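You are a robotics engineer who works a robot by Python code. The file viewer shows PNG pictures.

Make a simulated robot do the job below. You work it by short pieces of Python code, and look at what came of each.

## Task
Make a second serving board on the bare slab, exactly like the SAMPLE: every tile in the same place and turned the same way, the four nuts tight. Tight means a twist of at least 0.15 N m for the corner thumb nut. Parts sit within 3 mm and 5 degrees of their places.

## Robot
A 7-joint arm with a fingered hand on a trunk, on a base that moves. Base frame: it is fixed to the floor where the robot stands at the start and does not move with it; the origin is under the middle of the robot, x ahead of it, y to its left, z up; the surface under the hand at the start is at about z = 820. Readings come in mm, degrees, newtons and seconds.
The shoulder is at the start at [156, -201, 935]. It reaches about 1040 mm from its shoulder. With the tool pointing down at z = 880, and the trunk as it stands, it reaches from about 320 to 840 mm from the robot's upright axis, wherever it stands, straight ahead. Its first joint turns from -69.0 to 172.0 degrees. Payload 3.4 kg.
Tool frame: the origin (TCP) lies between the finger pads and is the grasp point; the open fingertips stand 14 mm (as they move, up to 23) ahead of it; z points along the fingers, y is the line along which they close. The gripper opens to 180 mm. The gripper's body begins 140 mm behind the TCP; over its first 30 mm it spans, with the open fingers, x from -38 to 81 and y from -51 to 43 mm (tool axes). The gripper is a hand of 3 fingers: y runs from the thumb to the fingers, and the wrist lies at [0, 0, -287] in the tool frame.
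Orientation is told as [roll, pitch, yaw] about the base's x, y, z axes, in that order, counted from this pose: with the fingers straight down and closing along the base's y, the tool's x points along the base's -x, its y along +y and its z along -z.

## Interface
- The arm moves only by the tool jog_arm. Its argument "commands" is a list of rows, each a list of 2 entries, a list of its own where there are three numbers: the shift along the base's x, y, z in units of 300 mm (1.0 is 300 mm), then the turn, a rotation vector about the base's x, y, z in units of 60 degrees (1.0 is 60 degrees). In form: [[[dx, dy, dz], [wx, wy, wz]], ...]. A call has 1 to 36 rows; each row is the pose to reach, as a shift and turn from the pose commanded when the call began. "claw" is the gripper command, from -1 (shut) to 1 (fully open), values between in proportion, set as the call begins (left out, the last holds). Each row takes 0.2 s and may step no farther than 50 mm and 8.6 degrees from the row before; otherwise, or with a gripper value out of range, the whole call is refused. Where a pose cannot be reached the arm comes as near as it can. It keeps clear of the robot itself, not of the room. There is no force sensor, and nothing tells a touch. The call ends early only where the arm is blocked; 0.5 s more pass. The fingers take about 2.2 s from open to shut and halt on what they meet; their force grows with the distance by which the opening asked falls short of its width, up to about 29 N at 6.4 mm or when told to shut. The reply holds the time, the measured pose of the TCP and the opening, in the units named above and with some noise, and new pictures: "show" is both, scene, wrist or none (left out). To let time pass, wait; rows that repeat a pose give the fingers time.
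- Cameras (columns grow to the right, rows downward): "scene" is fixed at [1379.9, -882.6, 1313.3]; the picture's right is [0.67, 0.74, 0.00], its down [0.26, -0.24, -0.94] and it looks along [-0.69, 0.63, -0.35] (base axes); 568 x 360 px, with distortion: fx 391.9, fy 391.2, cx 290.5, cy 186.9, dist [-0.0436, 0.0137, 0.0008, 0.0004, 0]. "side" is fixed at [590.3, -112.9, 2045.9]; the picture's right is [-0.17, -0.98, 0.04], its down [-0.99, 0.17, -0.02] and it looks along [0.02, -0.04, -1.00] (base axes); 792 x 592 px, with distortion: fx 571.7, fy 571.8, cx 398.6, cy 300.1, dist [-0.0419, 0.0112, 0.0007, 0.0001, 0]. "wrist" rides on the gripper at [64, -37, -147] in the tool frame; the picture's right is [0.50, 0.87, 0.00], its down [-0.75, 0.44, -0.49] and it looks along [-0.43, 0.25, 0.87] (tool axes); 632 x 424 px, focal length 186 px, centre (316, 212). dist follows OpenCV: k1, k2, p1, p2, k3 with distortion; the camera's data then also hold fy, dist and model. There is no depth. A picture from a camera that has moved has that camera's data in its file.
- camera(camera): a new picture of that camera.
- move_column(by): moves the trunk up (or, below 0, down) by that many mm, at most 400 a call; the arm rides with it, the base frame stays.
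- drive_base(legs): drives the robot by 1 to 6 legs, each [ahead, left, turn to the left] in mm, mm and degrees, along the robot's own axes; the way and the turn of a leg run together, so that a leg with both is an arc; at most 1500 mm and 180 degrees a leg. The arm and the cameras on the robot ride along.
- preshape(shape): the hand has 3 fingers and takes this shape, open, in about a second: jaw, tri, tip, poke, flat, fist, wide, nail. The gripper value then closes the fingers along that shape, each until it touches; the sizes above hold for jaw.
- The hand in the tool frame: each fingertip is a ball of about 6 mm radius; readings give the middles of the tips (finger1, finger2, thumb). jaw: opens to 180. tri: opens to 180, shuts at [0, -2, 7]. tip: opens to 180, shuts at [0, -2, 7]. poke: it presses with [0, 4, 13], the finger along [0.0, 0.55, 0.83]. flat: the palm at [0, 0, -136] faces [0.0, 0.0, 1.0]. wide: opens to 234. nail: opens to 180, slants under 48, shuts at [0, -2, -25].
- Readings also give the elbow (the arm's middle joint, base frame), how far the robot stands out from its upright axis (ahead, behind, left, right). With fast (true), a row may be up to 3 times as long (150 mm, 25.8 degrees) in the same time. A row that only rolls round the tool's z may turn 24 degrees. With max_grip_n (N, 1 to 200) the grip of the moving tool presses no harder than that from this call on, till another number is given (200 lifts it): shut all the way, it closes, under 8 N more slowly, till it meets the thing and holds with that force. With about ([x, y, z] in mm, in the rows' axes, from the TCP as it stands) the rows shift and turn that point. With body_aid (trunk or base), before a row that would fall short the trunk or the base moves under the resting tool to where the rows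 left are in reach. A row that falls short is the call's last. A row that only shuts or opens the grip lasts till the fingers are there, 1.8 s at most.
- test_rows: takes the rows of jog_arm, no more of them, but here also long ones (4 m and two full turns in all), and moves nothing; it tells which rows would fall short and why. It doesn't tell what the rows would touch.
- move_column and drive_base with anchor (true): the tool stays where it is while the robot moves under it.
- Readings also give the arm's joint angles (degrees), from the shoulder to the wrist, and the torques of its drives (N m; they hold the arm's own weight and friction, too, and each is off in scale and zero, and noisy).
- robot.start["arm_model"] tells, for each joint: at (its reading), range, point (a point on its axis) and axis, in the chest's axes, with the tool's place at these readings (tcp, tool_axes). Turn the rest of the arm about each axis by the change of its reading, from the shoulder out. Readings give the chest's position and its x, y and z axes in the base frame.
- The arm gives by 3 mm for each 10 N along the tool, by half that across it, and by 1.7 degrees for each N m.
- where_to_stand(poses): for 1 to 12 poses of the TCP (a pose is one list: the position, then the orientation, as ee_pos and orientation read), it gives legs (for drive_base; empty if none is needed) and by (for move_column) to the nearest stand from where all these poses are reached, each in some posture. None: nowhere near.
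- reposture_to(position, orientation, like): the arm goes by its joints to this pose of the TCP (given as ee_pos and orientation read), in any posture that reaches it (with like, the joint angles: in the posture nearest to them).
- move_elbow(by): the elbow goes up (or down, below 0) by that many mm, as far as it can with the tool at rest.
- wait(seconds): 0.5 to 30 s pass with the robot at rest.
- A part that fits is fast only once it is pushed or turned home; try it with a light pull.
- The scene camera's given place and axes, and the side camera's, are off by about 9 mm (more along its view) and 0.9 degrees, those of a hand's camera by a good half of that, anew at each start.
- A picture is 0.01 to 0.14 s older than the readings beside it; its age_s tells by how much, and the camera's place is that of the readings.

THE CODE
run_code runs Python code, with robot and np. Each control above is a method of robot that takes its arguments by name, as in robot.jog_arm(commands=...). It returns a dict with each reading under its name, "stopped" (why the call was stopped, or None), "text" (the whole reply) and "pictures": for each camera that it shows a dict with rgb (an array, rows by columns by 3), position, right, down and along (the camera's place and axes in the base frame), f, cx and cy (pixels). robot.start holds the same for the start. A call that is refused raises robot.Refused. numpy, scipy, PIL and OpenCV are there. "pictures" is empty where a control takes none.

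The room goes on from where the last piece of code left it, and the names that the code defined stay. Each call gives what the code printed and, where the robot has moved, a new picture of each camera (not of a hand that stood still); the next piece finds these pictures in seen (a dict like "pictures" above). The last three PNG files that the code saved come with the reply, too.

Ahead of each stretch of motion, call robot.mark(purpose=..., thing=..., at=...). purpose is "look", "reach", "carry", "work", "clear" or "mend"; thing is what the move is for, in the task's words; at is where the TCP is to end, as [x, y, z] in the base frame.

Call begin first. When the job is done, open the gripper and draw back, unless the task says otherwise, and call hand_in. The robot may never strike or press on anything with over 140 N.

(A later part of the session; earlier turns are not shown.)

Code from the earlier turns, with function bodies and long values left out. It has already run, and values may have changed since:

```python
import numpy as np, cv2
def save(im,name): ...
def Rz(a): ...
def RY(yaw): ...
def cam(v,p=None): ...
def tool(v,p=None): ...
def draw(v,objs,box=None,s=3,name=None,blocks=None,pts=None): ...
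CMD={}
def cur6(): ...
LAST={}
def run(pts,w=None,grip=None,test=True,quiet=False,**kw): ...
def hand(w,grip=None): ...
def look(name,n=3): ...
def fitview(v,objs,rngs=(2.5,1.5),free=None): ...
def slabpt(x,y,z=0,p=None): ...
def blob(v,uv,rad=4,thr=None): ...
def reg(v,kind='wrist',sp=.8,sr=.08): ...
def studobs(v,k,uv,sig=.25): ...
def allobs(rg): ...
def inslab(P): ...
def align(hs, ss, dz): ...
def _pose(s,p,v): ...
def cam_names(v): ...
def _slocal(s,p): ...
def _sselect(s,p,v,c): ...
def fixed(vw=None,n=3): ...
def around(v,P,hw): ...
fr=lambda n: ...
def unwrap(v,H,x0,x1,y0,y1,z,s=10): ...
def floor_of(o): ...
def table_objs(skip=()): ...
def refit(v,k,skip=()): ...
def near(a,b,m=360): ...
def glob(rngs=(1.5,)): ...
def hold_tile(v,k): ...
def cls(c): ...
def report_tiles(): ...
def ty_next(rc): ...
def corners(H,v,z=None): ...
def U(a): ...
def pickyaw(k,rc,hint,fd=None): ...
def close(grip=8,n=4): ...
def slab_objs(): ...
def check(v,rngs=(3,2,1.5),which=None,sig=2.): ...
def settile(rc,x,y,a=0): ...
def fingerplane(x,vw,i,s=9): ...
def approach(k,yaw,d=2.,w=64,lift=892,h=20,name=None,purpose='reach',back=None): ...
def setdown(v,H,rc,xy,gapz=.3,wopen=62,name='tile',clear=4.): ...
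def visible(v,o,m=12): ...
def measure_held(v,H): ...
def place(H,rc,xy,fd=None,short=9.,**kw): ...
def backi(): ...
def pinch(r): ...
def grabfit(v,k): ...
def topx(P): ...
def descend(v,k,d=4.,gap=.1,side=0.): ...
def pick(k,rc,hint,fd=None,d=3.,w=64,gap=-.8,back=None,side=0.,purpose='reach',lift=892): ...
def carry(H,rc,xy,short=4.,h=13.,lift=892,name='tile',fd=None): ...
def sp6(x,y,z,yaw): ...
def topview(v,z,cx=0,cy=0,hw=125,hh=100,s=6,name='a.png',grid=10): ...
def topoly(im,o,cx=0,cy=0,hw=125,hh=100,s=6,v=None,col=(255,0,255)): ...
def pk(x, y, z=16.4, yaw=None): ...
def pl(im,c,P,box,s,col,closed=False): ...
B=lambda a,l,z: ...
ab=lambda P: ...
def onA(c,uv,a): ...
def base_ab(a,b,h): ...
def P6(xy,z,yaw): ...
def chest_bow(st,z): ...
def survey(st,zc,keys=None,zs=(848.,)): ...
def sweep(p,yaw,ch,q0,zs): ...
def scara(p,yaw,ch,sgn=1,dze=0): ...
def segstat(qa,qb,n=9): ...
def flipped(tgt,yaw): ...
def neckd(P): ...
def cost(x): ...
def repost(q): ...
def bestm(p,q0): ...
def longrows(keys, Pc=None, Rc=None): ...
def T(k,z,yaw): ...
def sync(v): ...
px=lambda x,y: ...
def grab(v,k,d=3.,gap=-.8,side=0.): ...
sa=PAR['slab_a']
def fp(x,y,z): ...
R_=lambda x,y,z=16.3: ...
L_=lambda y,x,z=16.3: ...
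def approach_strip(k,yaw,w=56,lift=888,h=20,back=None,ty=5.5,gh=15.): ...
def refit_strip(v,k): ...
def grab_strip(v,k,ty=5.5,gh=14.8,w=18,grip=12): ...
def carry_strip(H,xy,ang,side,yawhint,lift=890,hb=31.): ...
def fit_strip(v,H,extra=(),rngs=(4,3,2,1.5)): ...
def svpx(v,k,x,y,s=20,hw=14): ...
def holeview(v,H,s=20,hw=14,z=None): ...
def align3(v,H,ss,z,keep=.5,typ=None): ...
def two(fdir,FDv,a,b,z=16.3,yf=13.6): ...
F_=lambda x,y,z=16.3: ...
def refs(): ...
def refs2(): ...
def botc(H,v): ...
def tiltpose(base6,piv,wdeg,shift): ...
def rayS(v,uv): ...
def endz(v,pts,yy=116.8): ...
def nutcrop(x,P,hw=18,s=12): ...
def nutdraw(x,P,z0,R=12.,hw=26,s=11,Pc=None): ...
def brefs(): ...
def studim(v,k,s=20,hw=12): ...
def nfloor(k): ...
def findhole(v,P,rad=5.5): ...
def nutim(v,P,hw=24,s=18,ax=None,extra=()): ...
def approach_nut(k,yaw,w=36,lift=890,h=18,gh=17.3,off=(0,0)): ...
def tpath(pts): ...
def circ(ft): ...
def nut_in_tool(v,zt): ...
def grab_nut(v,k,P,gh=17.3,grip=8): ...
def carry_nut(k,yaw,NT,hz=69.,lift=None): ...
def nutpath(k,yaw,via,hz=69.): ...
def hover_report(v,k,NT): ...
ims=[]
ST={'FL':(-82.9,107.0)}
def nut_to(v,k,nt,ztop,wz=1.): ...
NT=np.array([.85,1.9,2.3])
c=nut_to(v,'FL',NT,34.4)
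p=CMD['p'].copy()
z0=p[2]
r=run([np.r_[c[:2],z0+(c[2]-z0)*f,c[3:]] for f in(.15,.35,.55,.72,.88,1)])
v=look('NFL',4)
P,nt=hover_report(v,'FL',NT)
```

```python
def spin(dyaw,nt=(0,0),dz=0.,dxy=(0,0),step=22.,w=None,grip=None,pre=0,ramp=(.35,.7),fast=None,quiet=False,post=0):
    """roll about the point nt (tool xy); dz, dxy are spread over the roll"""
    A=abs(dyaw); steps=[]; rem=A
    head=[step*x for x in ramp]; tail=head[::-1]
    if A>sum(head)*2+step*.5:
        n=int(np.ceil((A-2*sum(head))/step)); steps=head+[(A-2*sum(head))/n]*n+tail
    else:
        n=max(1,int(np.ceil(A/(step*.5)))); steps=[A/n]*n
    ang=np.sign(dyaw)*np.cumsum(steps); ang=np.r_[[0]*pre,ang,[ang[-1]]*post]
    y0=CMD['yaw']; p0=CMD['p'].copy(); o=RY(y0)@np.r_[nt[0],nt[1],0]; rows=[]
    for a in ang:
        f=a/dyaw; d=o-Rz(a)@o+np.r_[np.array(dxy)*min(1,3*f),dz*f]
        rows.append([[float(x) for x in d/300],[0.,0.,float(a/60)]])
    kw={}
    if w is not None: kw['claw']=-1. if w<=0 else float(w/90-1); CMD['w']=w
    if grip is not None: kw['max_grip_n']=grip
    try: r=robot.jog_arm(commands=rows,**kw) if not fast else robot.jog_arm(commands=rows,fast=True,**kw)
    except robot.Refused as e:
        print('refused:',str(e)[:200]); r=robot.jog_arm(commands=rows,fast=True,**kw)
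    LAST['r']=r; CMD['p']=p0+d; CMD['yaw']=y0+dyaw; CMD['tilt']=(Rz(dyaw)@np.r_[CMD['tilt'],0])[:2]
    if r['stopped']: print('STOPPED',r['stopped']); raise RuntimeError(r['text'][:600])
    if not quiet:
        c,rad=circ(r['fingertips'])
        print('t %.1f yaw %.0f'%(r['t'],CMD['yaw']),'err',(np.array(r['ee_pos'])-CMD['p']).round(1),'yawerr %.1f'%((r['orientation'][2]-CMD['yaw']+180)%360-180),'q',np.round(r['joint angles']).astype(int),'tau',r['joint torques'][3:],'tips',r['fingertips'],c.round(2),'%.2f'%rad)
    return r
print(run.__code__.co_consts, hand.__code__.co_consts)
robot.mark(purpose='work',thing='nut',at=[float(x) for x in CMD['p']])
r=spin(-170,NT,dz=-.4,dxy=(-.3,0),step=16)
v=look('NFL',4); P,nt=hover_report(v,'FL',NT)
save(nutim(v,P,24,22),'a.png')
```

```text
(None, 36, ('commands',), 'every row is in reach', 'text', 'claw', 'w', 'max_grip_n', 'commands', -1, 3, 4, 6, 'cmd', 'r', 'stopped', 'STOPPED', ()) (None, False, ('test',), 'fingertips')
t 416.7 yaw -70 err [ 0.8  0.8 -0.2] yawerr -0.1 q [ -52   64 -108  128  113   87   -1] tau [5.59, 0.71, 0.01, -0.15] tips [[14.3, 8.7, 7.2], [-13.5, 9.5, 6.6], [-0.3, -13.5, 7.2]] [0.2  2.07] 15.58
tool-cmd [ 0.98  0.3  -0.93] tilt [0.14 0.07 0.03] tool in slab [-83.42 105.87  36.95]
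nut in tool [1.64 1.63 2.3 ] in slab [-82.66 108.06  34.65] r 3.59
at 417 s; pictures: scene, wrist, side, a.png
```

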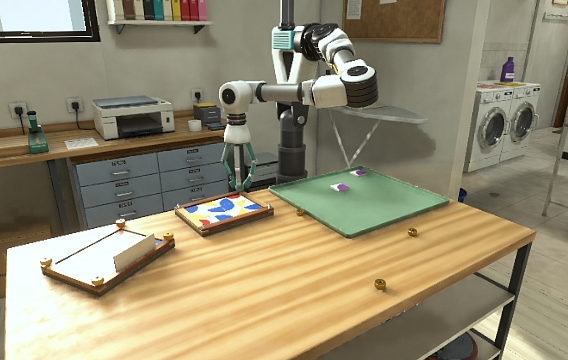

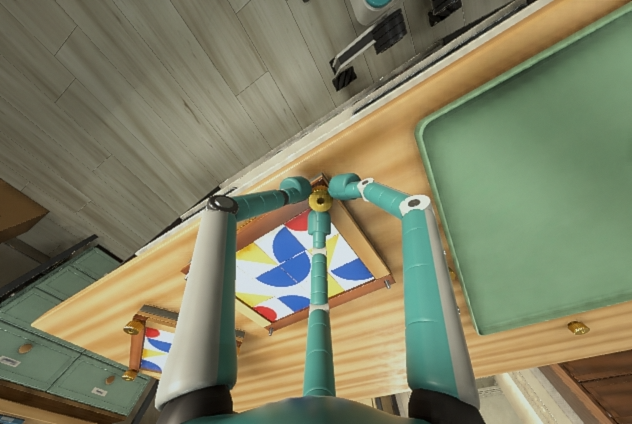

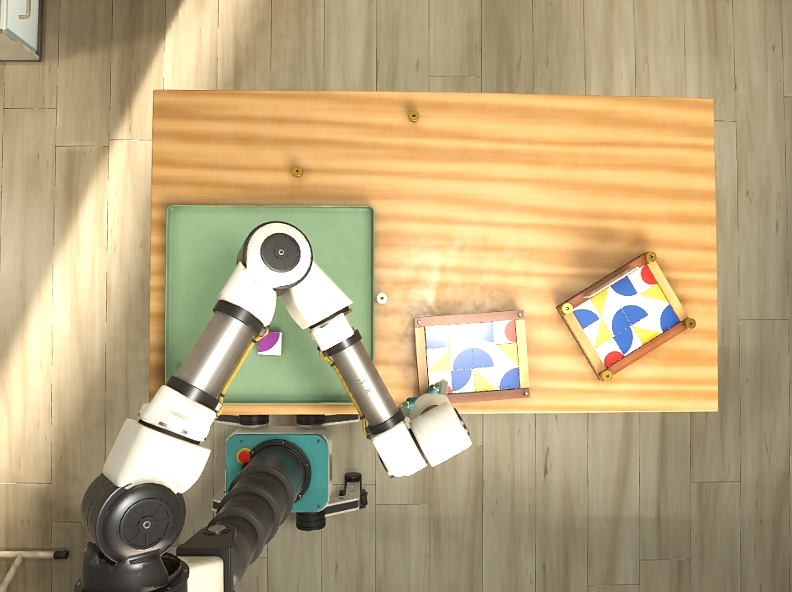

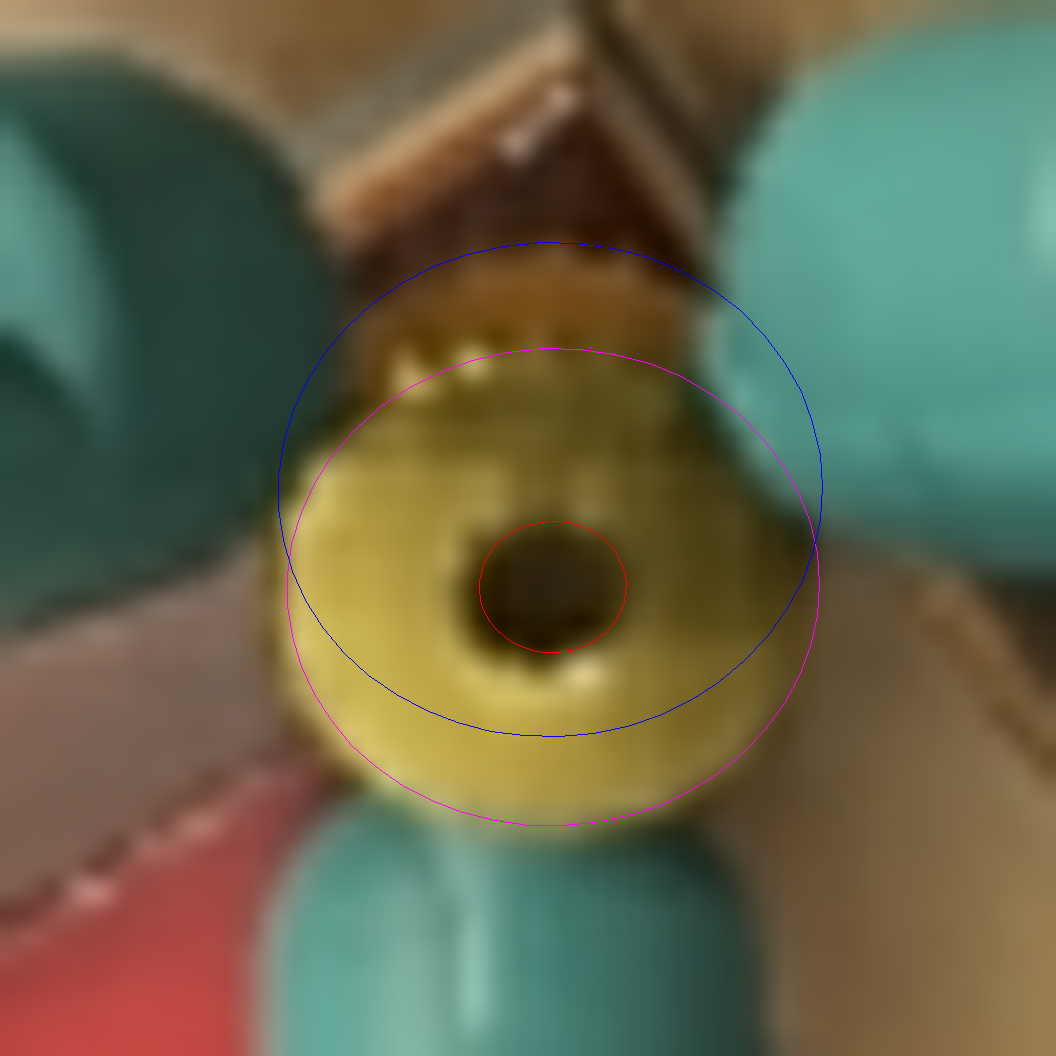

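```python
r=spin(-166,NT,dz=-1.2,dxy=(-.2,-.3),step=20)
v=look('NFL',4); P,nt=hover_report(v,'FL',NT)
save(nutim(v,P,24,22),'a.png')
```

```text
t 419.4 yaw -236 err [ 0.5 -1.1  0.7] yawerr -0.1 q [ -52   65 -107  128  112   86  165] tau [5.43, 0.79, -0.38, -0.14] tips [[15.4, 8.4, 6.4], [-12.7, 8.3, 7.1], [-0.4, -14.4, 6.9]] [1.38 1.24] 15.74
tool-cmd [-0.11 -0.56 -1.82] tilt [ 0.25 -0.07  0.13] tool in slab [-82.32 108.04  34.86]
nut in tool [0.99 1.44 2.29] in slab [-82.79 106.37  32.56] r 2.92
at 419 s; pictures: scene, wrist, side, a.png
```

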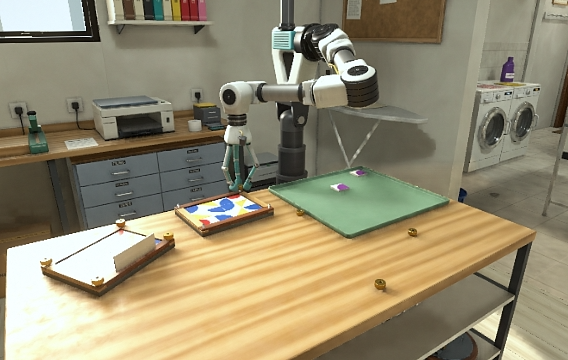

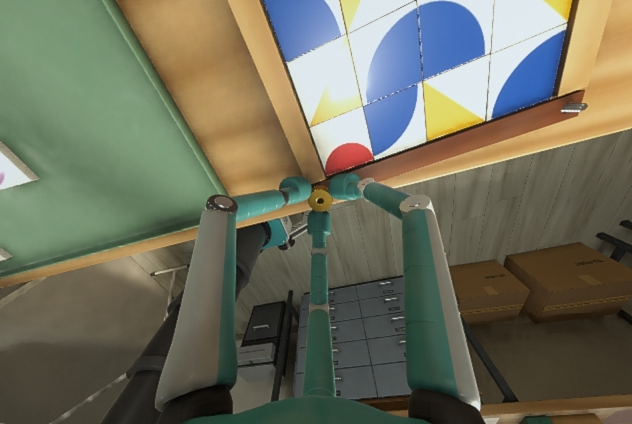

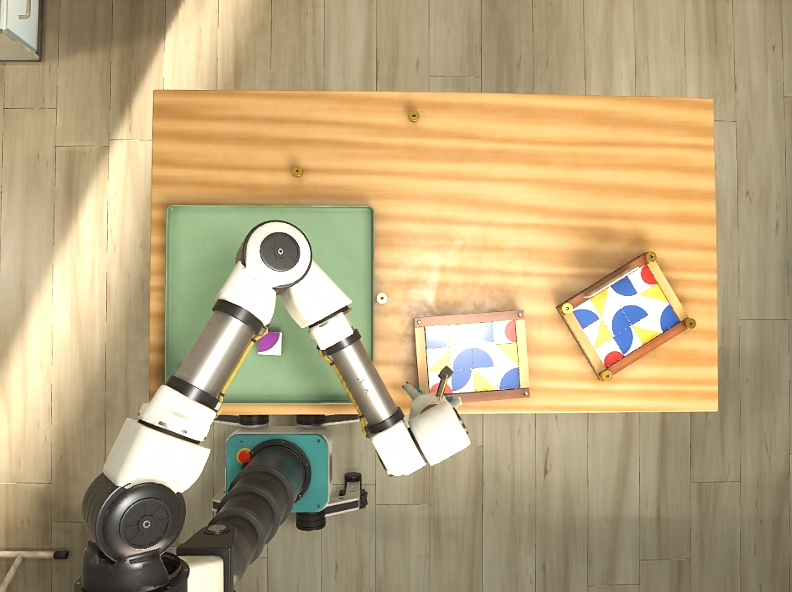

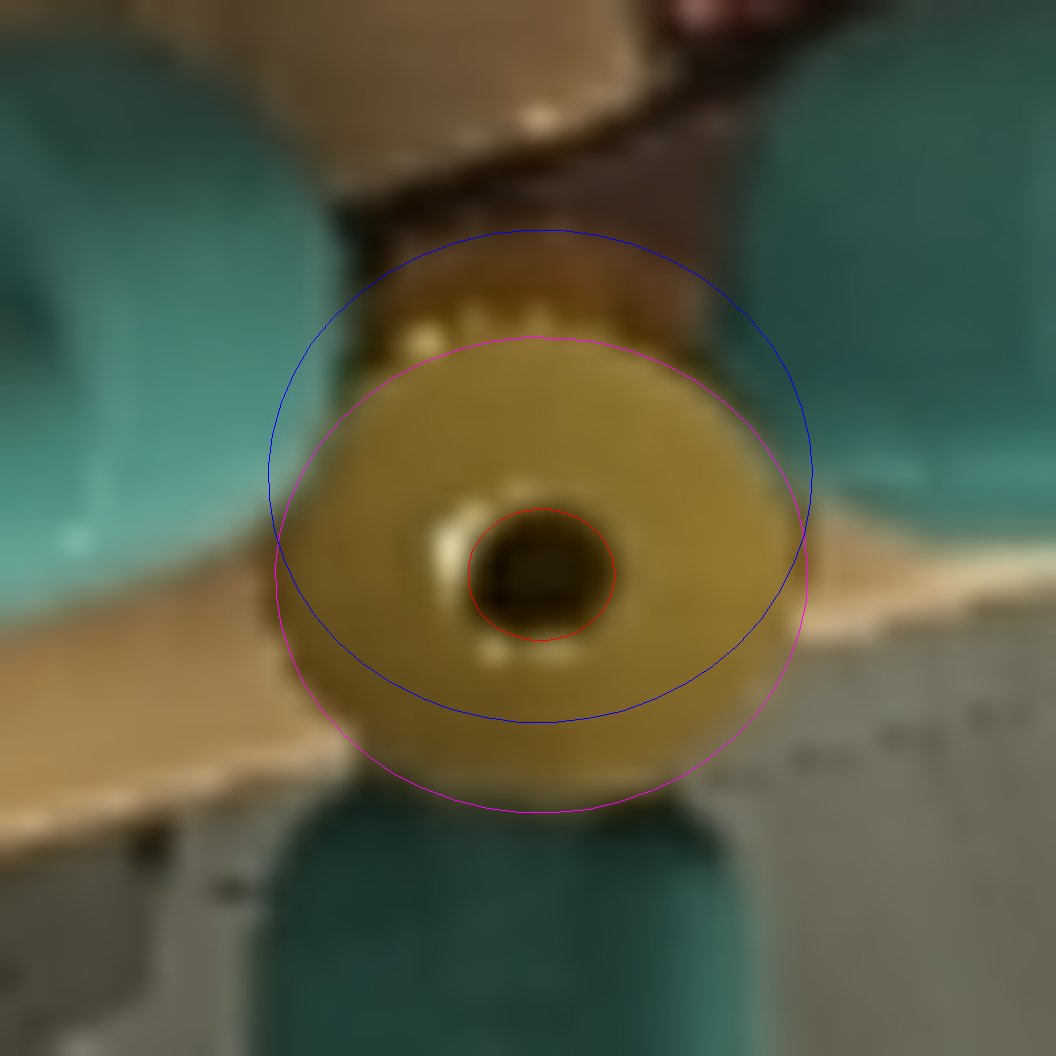

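```python
NT=np.array([.9,1.5,2.3])
def nut_on_stud(v,k,z0):
    """height of a nut that sits on stud k, from the ray through its hole"""
    P,rr=findhole(v,slabpt(*ST[k],z0)); c=cam(v)['position']; d=(P-c)/(P[2]-c[2]); s=slabpt(*ST[k],0)
    t=((s-P)[:2]@d[:2])/(d[:2]@d[:2]); Q=P+d*t
    return Q,inslab(Q),rr
r=spin(333,NT,step=23.5,w=33,pre=2,dz=-.5)
v=look('NFL',4); fitview(v,brefs(),(3,2,1.5)); tp,tR=tool(v); print('tool-cmd',(tp-v['cmd'][:3]).round(2),'tool',inslab(tp).round(2))
Q,q,rr=nut_on_stud(v,'FL',32.); print('nut top',q.round(2),rr,'in tool',((Q-tp)@tR).round(2))
save(nutim(v,Q,24,22),'a.png')
```

```text
t 424.6 yaw 97 err [-0.1  0.2  0.1] yawerr 0.0 q [ -38   61 -124  128  116   93 -165] tau [5.73, 0.74, -0.03, -0.21] tips [[20.1, 12.1, 7.7], [-18.4, 11.3, 6.5], [-0.1, -23.4, 6.7]] [ 1.11 -0.59] 22.84
tool-cmd [ 0.15  0.25 -2.02] tool [-81.46 108.43  34.16]
nut top [-82.94 106.96  29.57] 2.80481245777589 in tool [1.1  1.76 4.59]
at 425 s; pictures: scene, wrist, side, a.png
```

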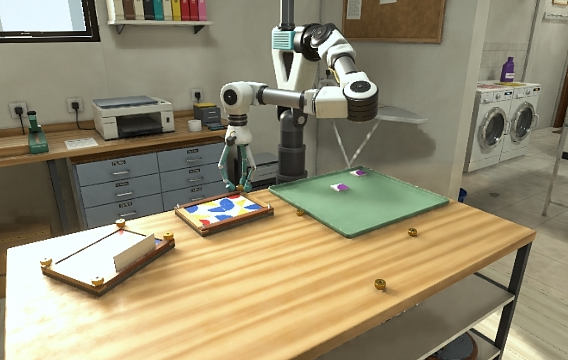

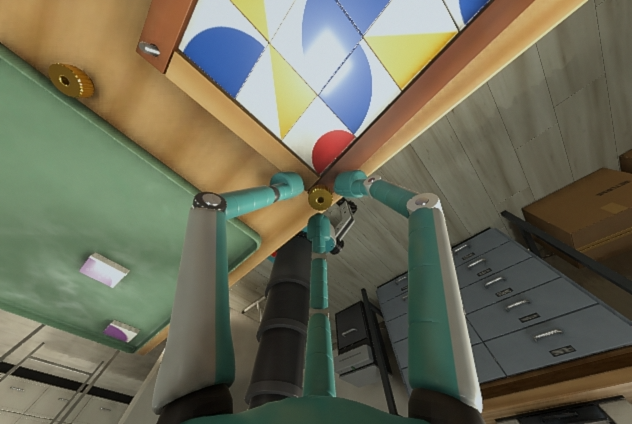

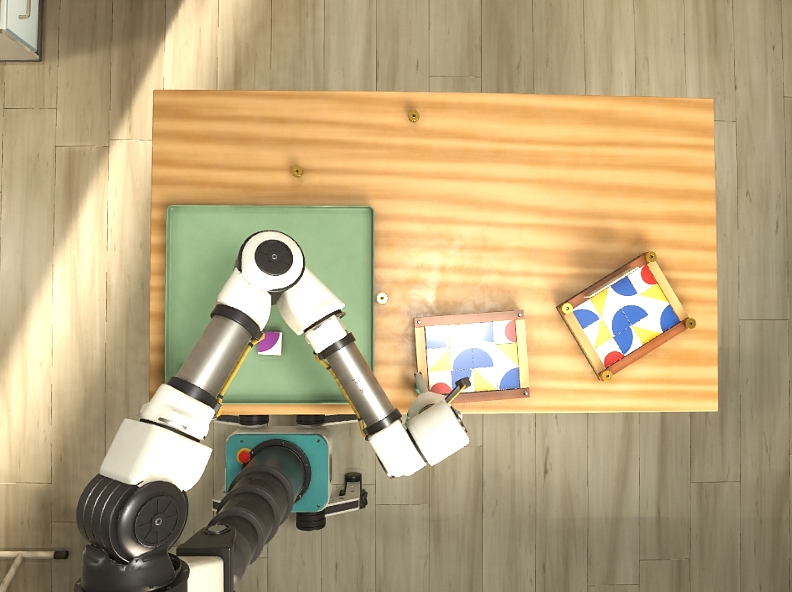

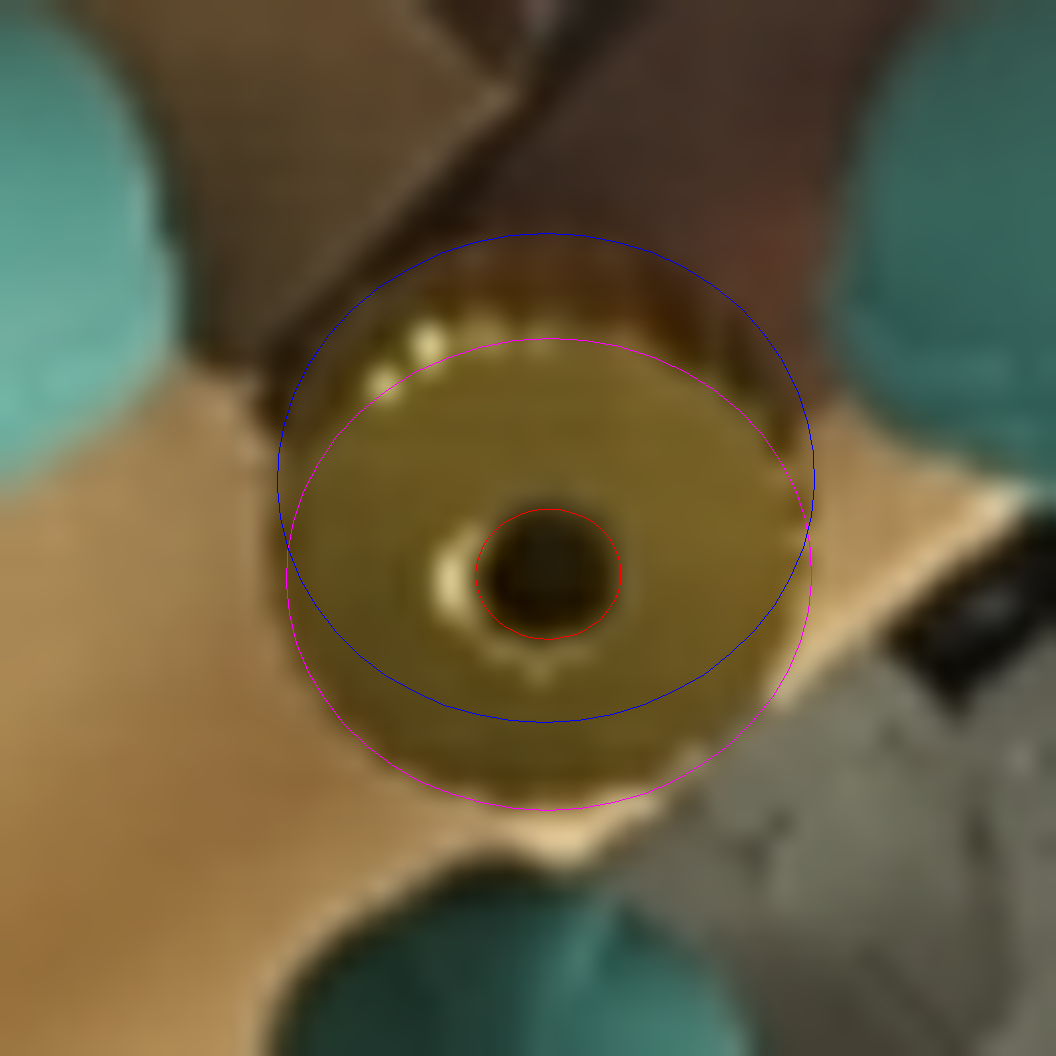

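```python
c=cur6(); c[2]-=2.3
run([c],test=False,quiet=True)
r=spin(-333,NT,step=23.5,w=0,grip=10,pre=3,dz=-1.8)
v=look('NFL',4); P,nt=hover_report(v,'FL',NT); Q,q,rr=nut_on_stud(v,'FL',29.); print('nut top',q.round(2))
save(nutim(v,Q,24,22),'a.png')
```

```text
t 430.6 yaw -236 err [-0.3  0.5  0.8] yawerr 0.2 q [ -53   65 -105  128  113   85  165] tau [4.7, 0.67, -0.05, -0.11] tips [[14.6, 9.2, 8.1], [-11.6, 8.2, 7.9], [0.4, -14.7, 7.4]] [1.81 0.63] 15.40
tool-cmd [-0.23  0.14 -0.69] tilt [0.33 0.16 0.36] tool in slab [-82.5  108.73  31.39]
nut in tool [1.29 1.67 2.29] in slab [-82.96 106.68  29.09] r 2.95
nut top [-83.   106.7   29.01]
at 431 s; pictures: scene, wrist, side, a.png
```

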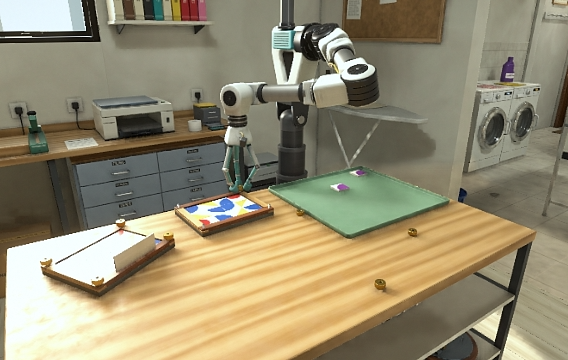

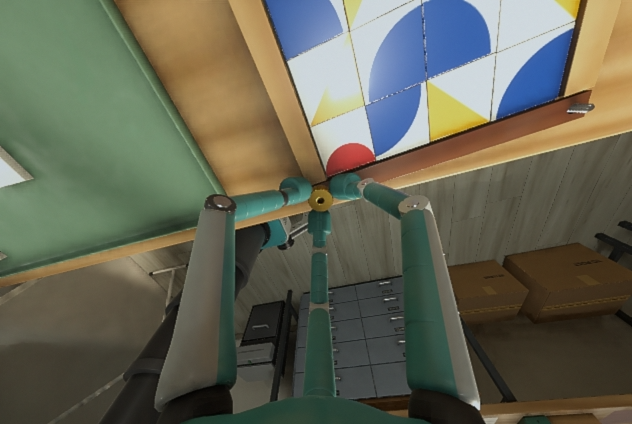

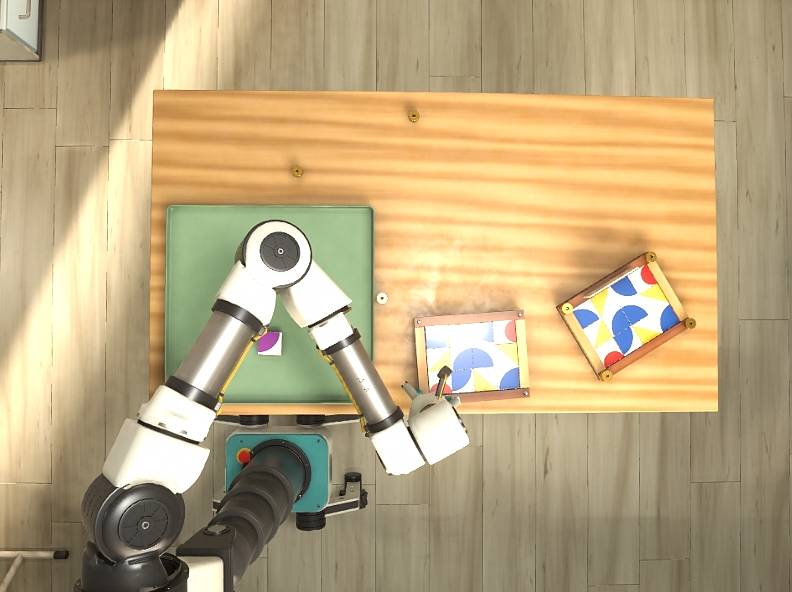

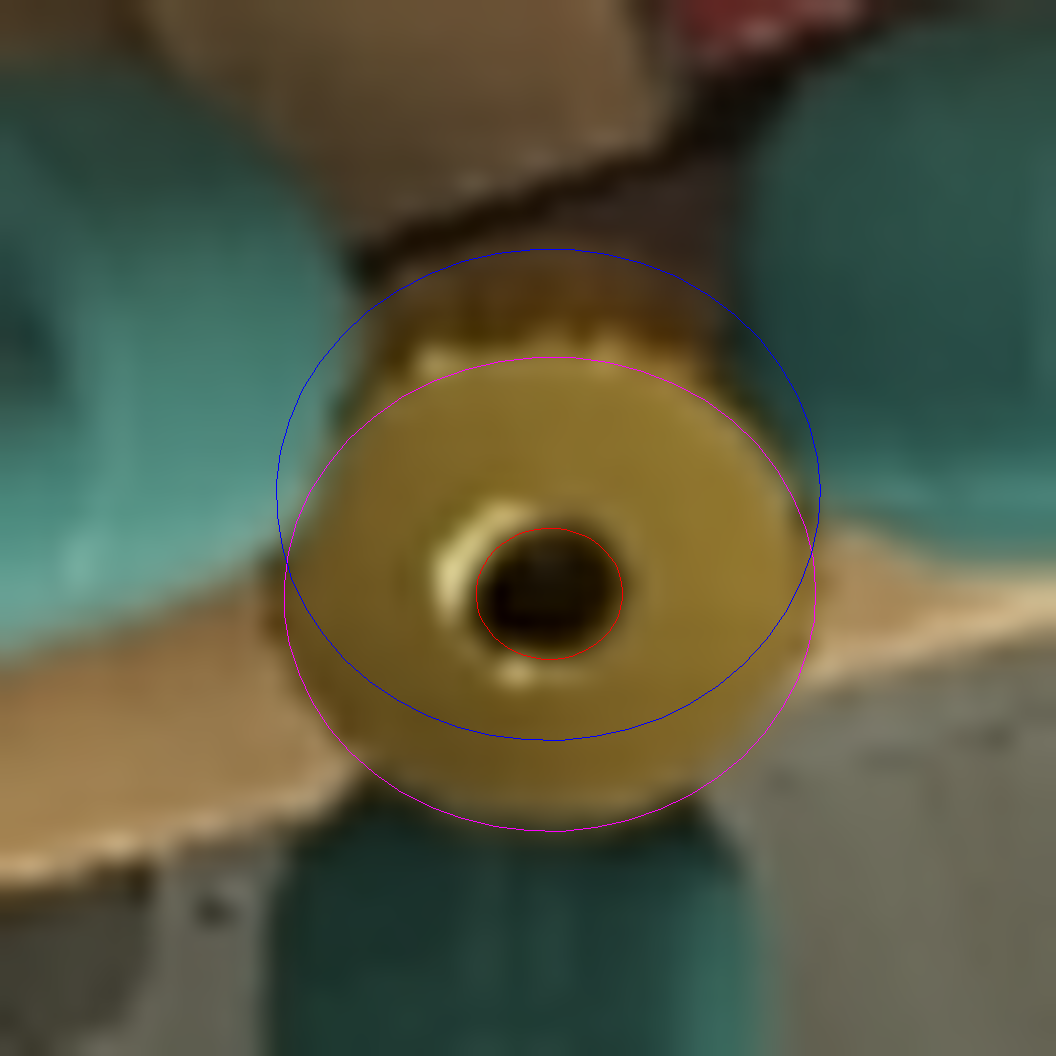

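```python
def tau7(n=12):
    T=[]
    for i in range(n):
        r=robot.camera(camera='wrist')
        if 'joint torques' in r: T.append(r['joint torques'][6])
    return (np.mean(T),np.std(T),len(T)) if T else None
print(tau7(), robot.camera(camera='wrist').keys())
def stroke(k,NT,dzb=.6,dz=-1.5,grip=10,A=333,wo=33):
    spin(A,NT,step=23.5,w=wo,pre=1,dz=dzb,quiet=True)
    r=spin(-A,NT,step=23.5,w=0,grip=grip,pre=3,dz=dz)
    v=look('N'+k,3); fitview(v,brefs(),(3,2,1.5)); tp,tR=tool(v); Q,q,rr=nut_on_stud(v,k,inslab(tp)[2]-2.3)
    print('tool-cmd',(tp-v['cmd'][:3]).round(2),'tool',inslab(tp).round(2),'nut top',q.round(2),'in tool',((Q-tp)@tR).round(2),'tau7',np.round(tau7() or 0,3))
    return v,Q
NT=np.array([1.1,1.4,2.3])
v,Q=stroke('FL',NT,dzb=.9,dz=-1.5)
save(nutim(v,Q,24,22),'a.png')
```

```text
None dict_keys(['stopped', 'text', 'taken', 'pictures'])
t 440.8 yaw -236 err [ 0.2  0.7 -0.2] yawerr 0.1 q [ -51   65 -108  128  113   86  165] tau [4.88, 0.68, 0.15, -0.11] tips [[15.2, 9.0, 6.7], [-13.4, 7.6, 7.3], [-0.4, -14.1, 7.8]] [1.23 1.62] 15.80
tool-cmd [ 0.26  0.24 -1.14] tool [-82.03 108.88  30.34] nut top [-82.99 106.73  28.07] in tool [1.04 2.12 2.26] tau7 0
at 441 s; pictures: scene, wrist, side, a.png
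```

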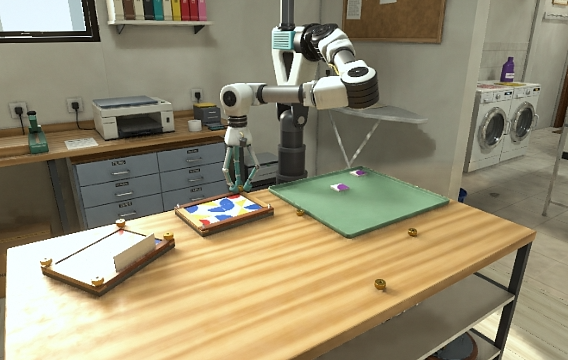

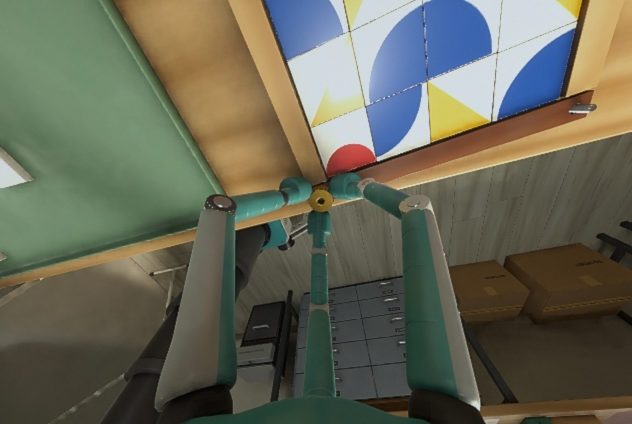

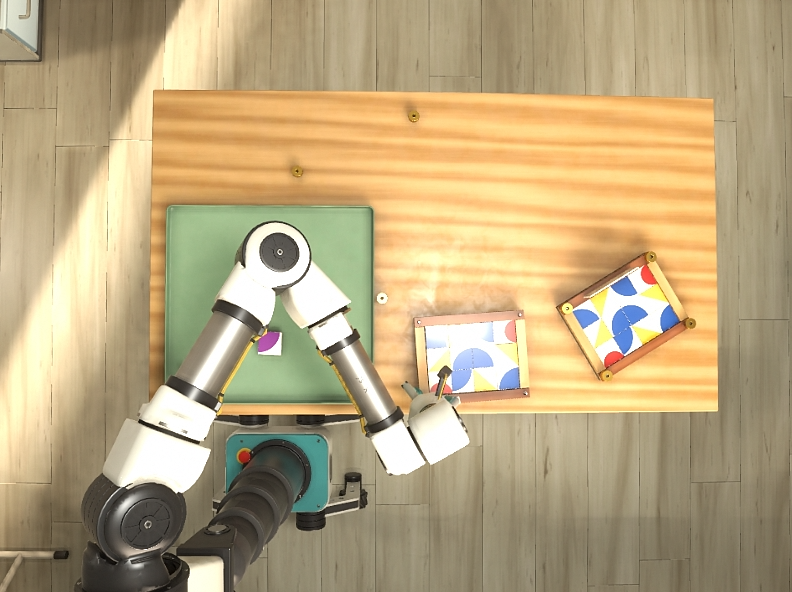

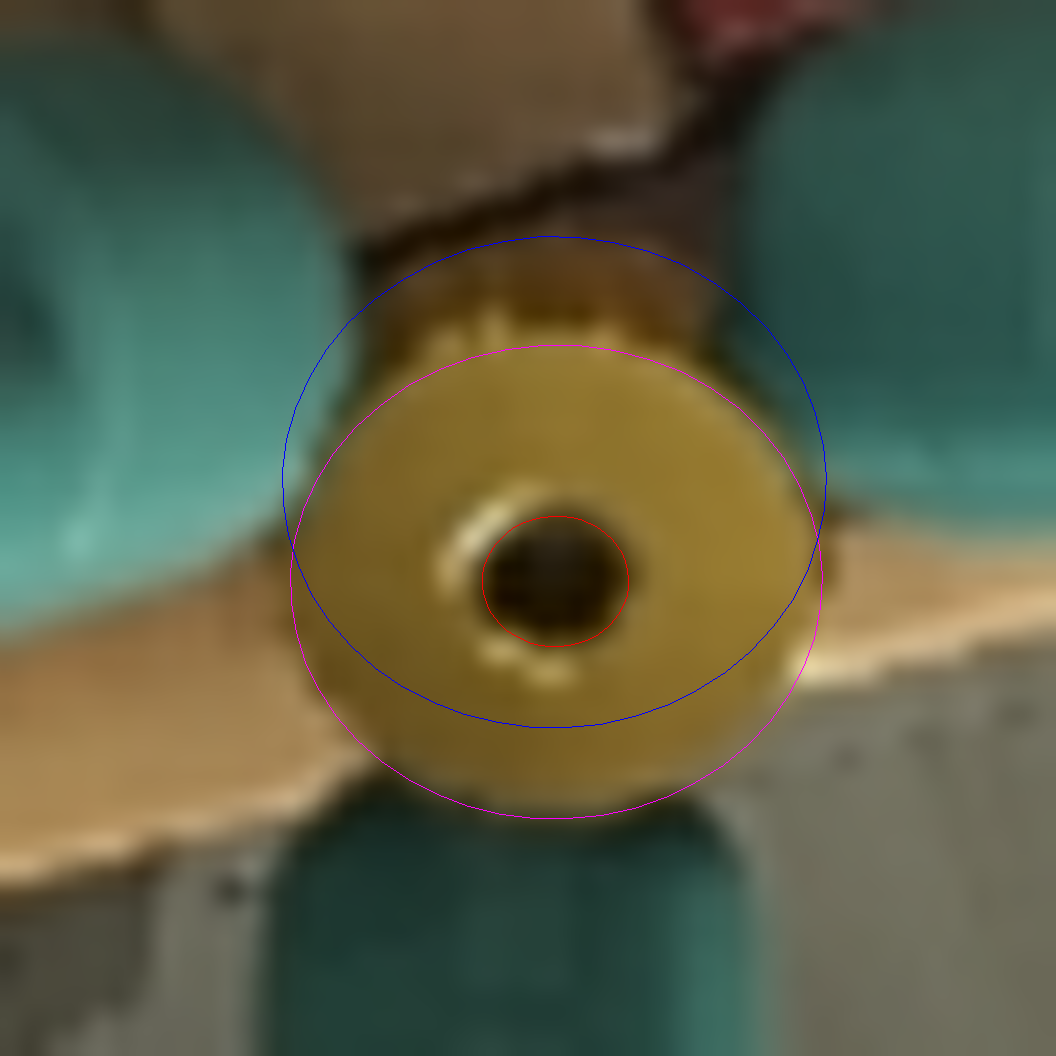

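```python
def tau7(n=3):
    T=[LAST['r']['joint torques'][6]]
    for i in range(n-1): T.append(robot.wait(seconds=.5)['joint torques'][6])
    return T
def stroke(k,NT,dzb=.4,dz=-1.3,grip=10,A=333,wo=33,Ab=None):
    spin(A if Ab is None else Ab,NT,step=23.5,w=wo,pre=1,dz=dzb,quiet=True)
    r=spin(-A,NT,step=23.5,w=0,grip=grip,pre=3,dz=dz)
    return after(k)
def after(k):
    v=look('N'+k,3); fitview(v,brefs(),(3,2,1.5)); tp,tR=tool(v); Q,q,rr=nut_on_stud(v,k,inslab(tp)[2]-2.3)
    print('tool-cmd',(tp-v['cmd'][:3]).round(2),'tool',inslab(tp).round(2),'nut top',q.round(2),'in tool',((Q-tp)@tR).round(2))
    return v,Q
NT=np.array([1.1,1.6,2.3])
v,Q=stroke('FL',NT)
save(nutim(v,Q,24,22),'a.png')
```

```text
t 450.9 yaw -236 err [0.  1.4 0.9] yawerr 0.2 q [ -52   65 -106  128  113   85  165] tau [5.2, 0.8, -0.17, -0.12] tips [[13.8, 9.8, 7.0], [-12.8, 7.9, 6.1], [-0.3, -12.9, 6.3]] [0.99 2.03] 14.98
tool-cmd [ 0.49  0.06 -1.39] tool [-81.79 108.71  29.19] nut top [-83.03 106.63  27.39] in tool [0.82 2.29 1.79]
at 451 s; pictures: scene, wrist, side, a.png
```

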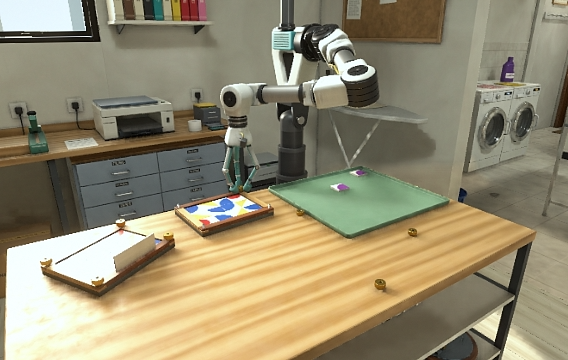

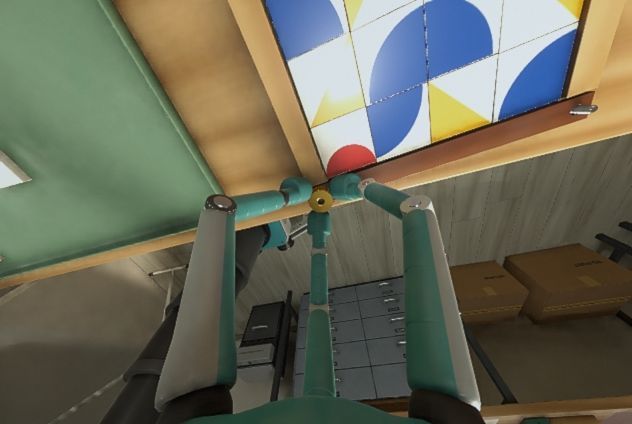

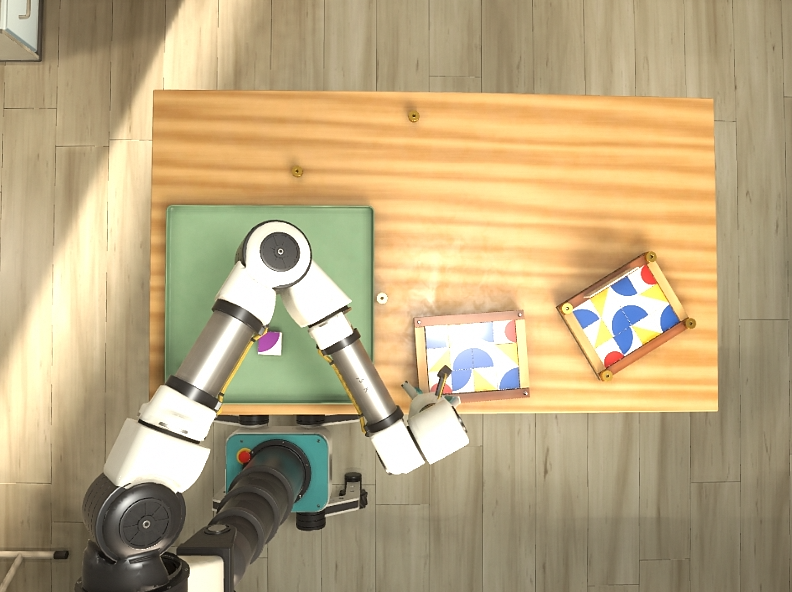

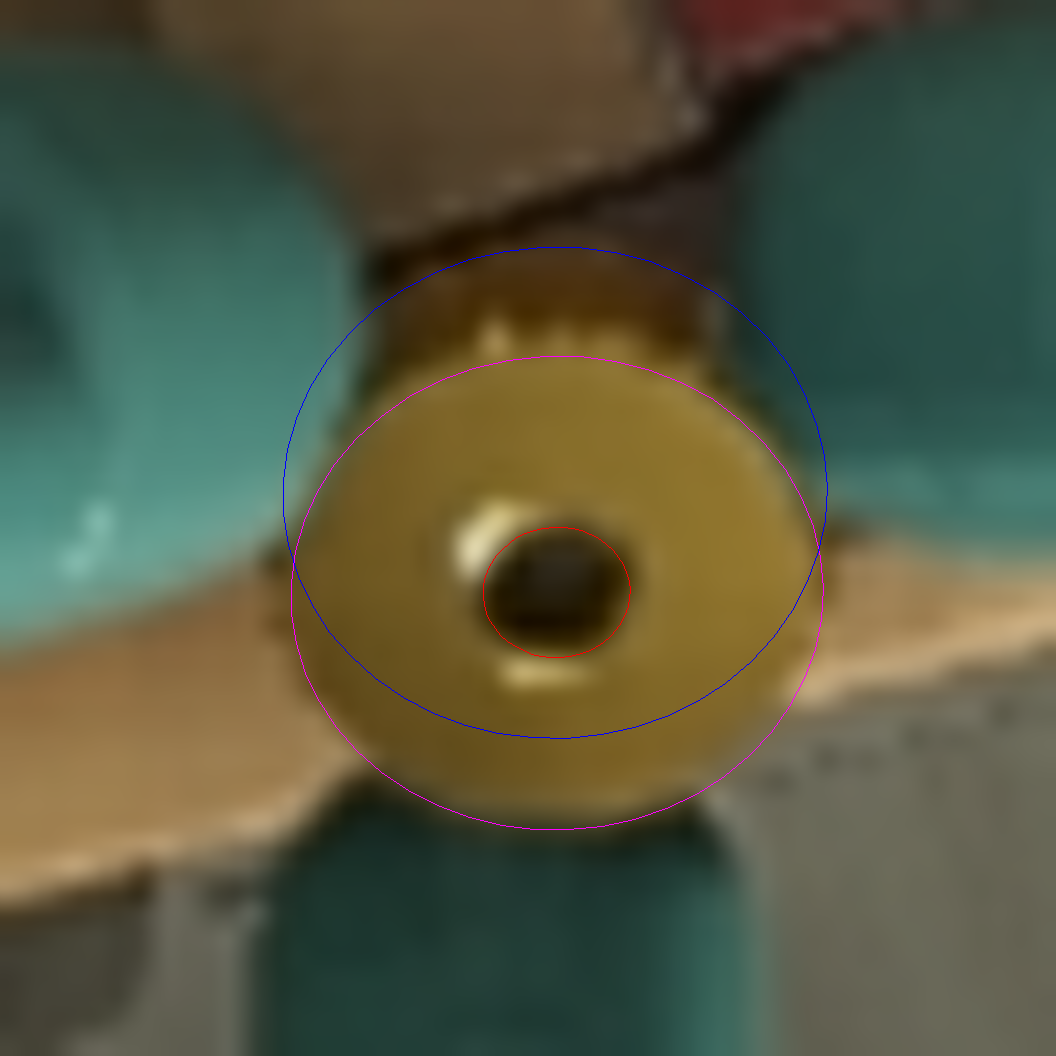

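```python
T0=-0.13
def tighten(k,NT,segs,grip=10,lim=.2,close=True):
    done=0
    for i,a in enumerate(segs):
        r=spin(-a,NT,step=23.5,w=0 if (i==0 and close) else None,grip=grip if i==0 else None,pre=3 if (i==0 and close) else 0,dz=-a/333*1.0,ramp=(.5,)); done+=a
        if r['joint torques'][6]-T0>lim: print('torque up after',done); break
    return done
spin(333,NT,step=23.5,w=33,pre=1,dz=.3,quiet=True)
tighten('FL',NT,[173,80,80])
v,Q=after('FL'); save(nutim(v,Q,24,22),'a.png')
```

```text
t 459.7 yaw -76 err [1.4 1.  0.2] yawerr 0.1 q [ -50   64 -109  127  113   86    5] tau [6.51, 0.55, -0.48, -0.2] tips [[14.0, 9.0, 7.2], [-13.2, 7.4, 6.3], [0.3, -14.8, 5.8]] [0.84 0.73] 15.54
t 461.4 yaw -156 err [ 0.4 -0.4 -0.4] yawerr -0.1 q [ -51   64 -107  128  114   86   85] tau [6.99, 0.19, 0.09, -0.15] tips [[15.1, 8.4, 6.7], [-12.0, 8.1, 7.1], [-0.4, -14.1, 6.2]] [1.63 1.09] 15.33
t 463.0 yaw -236 err [-1.4  1.4  0.5] yawerr 0.0 q [ -54   65 -104  128  113   84  164] tau [6.04, 0.54, 0.3, -0.14] tips [[15.1, 8.4, 6.7], [-12.0, 8.1, 7.1], [-0.4, -14.1, 6.2]] [1.63 1.09] 15.33
tool-cmd [-0.62  0.22 -1.45] tool [-82.9  108.77  28.43] nut top [-83.02 106.65  26.6 ] in tool [1.56 1.44 1.81]
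at 463 s; pictures: scene, wrist, side, a.png
```

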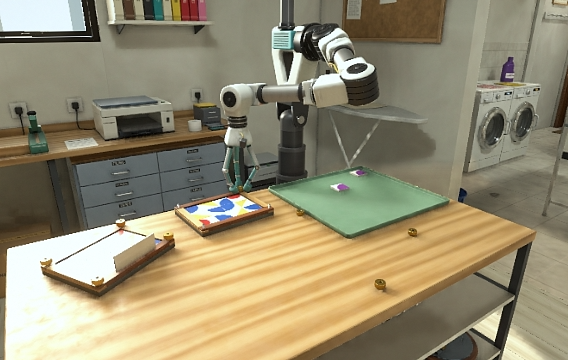

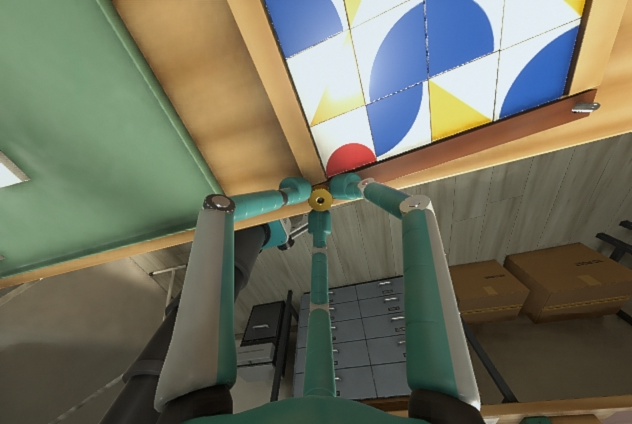

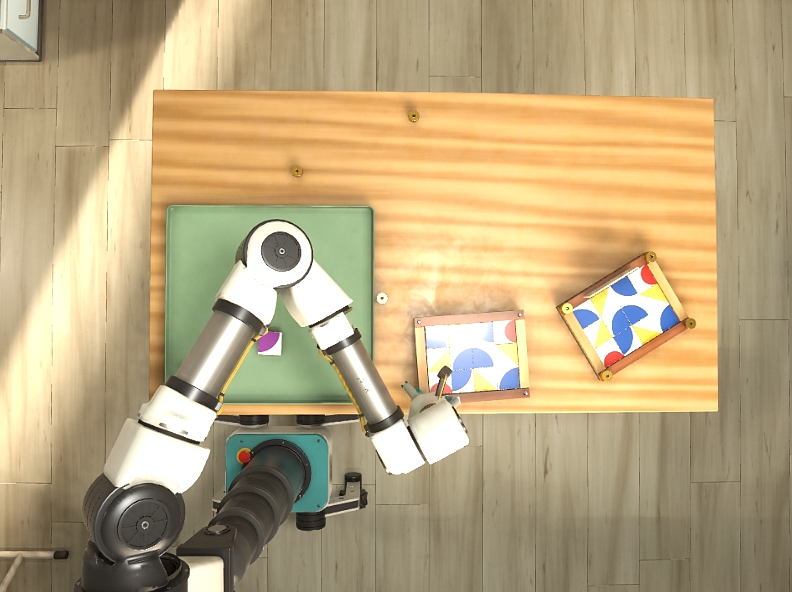

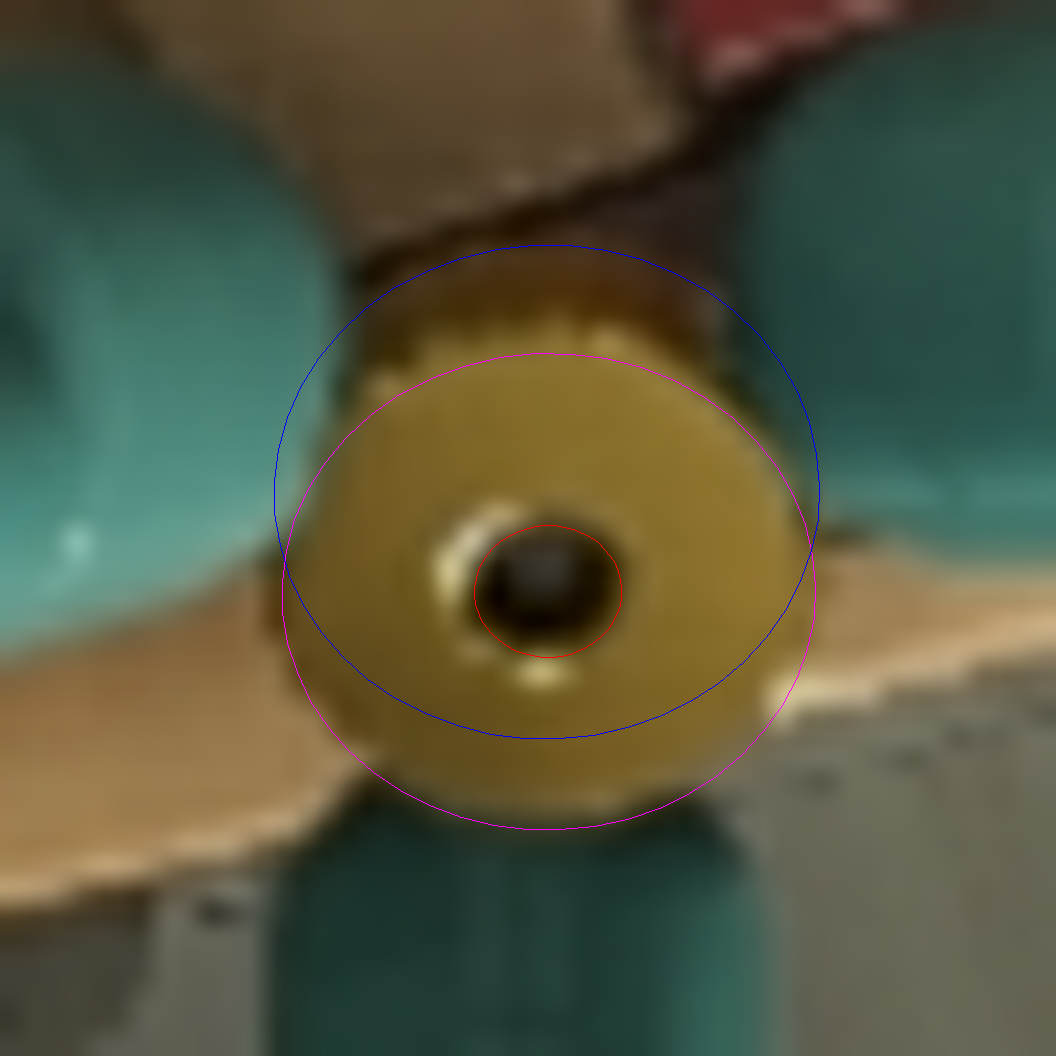

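```python
NT=np.array([1.2,1.3,2.3])
spin(333,NT,step=23.5,w=33,pre=1,dz=.5,quiet=True)
d=tighten('FL',NT,[70,65,66,66,66],grip=12)
v,Q=after('FL'); save(nutim(v,Q,24,22),'a.png')
```

```text
t 471.3 yaw 27 err [-0.2 -0.3 -0.5] yawerr 0.2 q [ -44   63 -116  127  115   89  -96] tau [6.56, 0.76, 0.28, -0.24] tips [[15.2, 7.2, 6.9], [-13.6, 8.2, 6.9], [0.1, -12.6, 5.9]] [0.62 2.66] 15.27
t 472.7 yaw -38 err [-0.7 -0.1 -0.8] yawerr -0.1 q [ -48   64 -111  127  114   87  -32] tau [5.65, 0.59, 0.63, -0.11] tips [[13.1, 10.1, 7.1], [-14.1, 5.7, 7.0], [0.6, -14.3, 6.9]] [0.6 1.1] 15.40
t 474.2 yaw -104 err [-1.5  0.8  0.6] yawerr -0.2 q [ -49   64 -110  127  114   87   34] tau [7.04, 0.55, 0.63, -0.05] tips [[17.3, 6.0, 7.1], [-11.2, 11.3, 6.4], [0.1, -13.7, 5.5]] [1.84 2.14] 15.94
t 475.6 yaw -170 err [-1.5  0.7  0.6] yawerr 0.0 q [ -50   64 -108  128  113   86   99] tau [3.63, 1.78, 0.65, -0.15] tips [[-8.0, 12.8, -0.2], [-12.0, -5.0, 4.1], [0.2, -14.0, 6.3]] [2.  1.2] 15.31
t 477.1 yaw -236 err [-2.6  7.1  2.1] yawerr -0.4 q [ -50   65 -108  128  113   86  166] tau [-2.01, 5.17, 0.61, -0.11] tips [[-8.2, 6.9, 0.6], [-4.1, -5.9, 2.6], [-0.1, -8.0, 4.7]] [3.42 3.57] 12.09
tool-cmd [-4.29  8.35  0.29] tool [-87.34 116.51  29.66] nut top [-83.03 106.52  29.46] in tool [10.45  3.    0.06]
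at 477 s; pictures: scene, wrist, side, a.png
```

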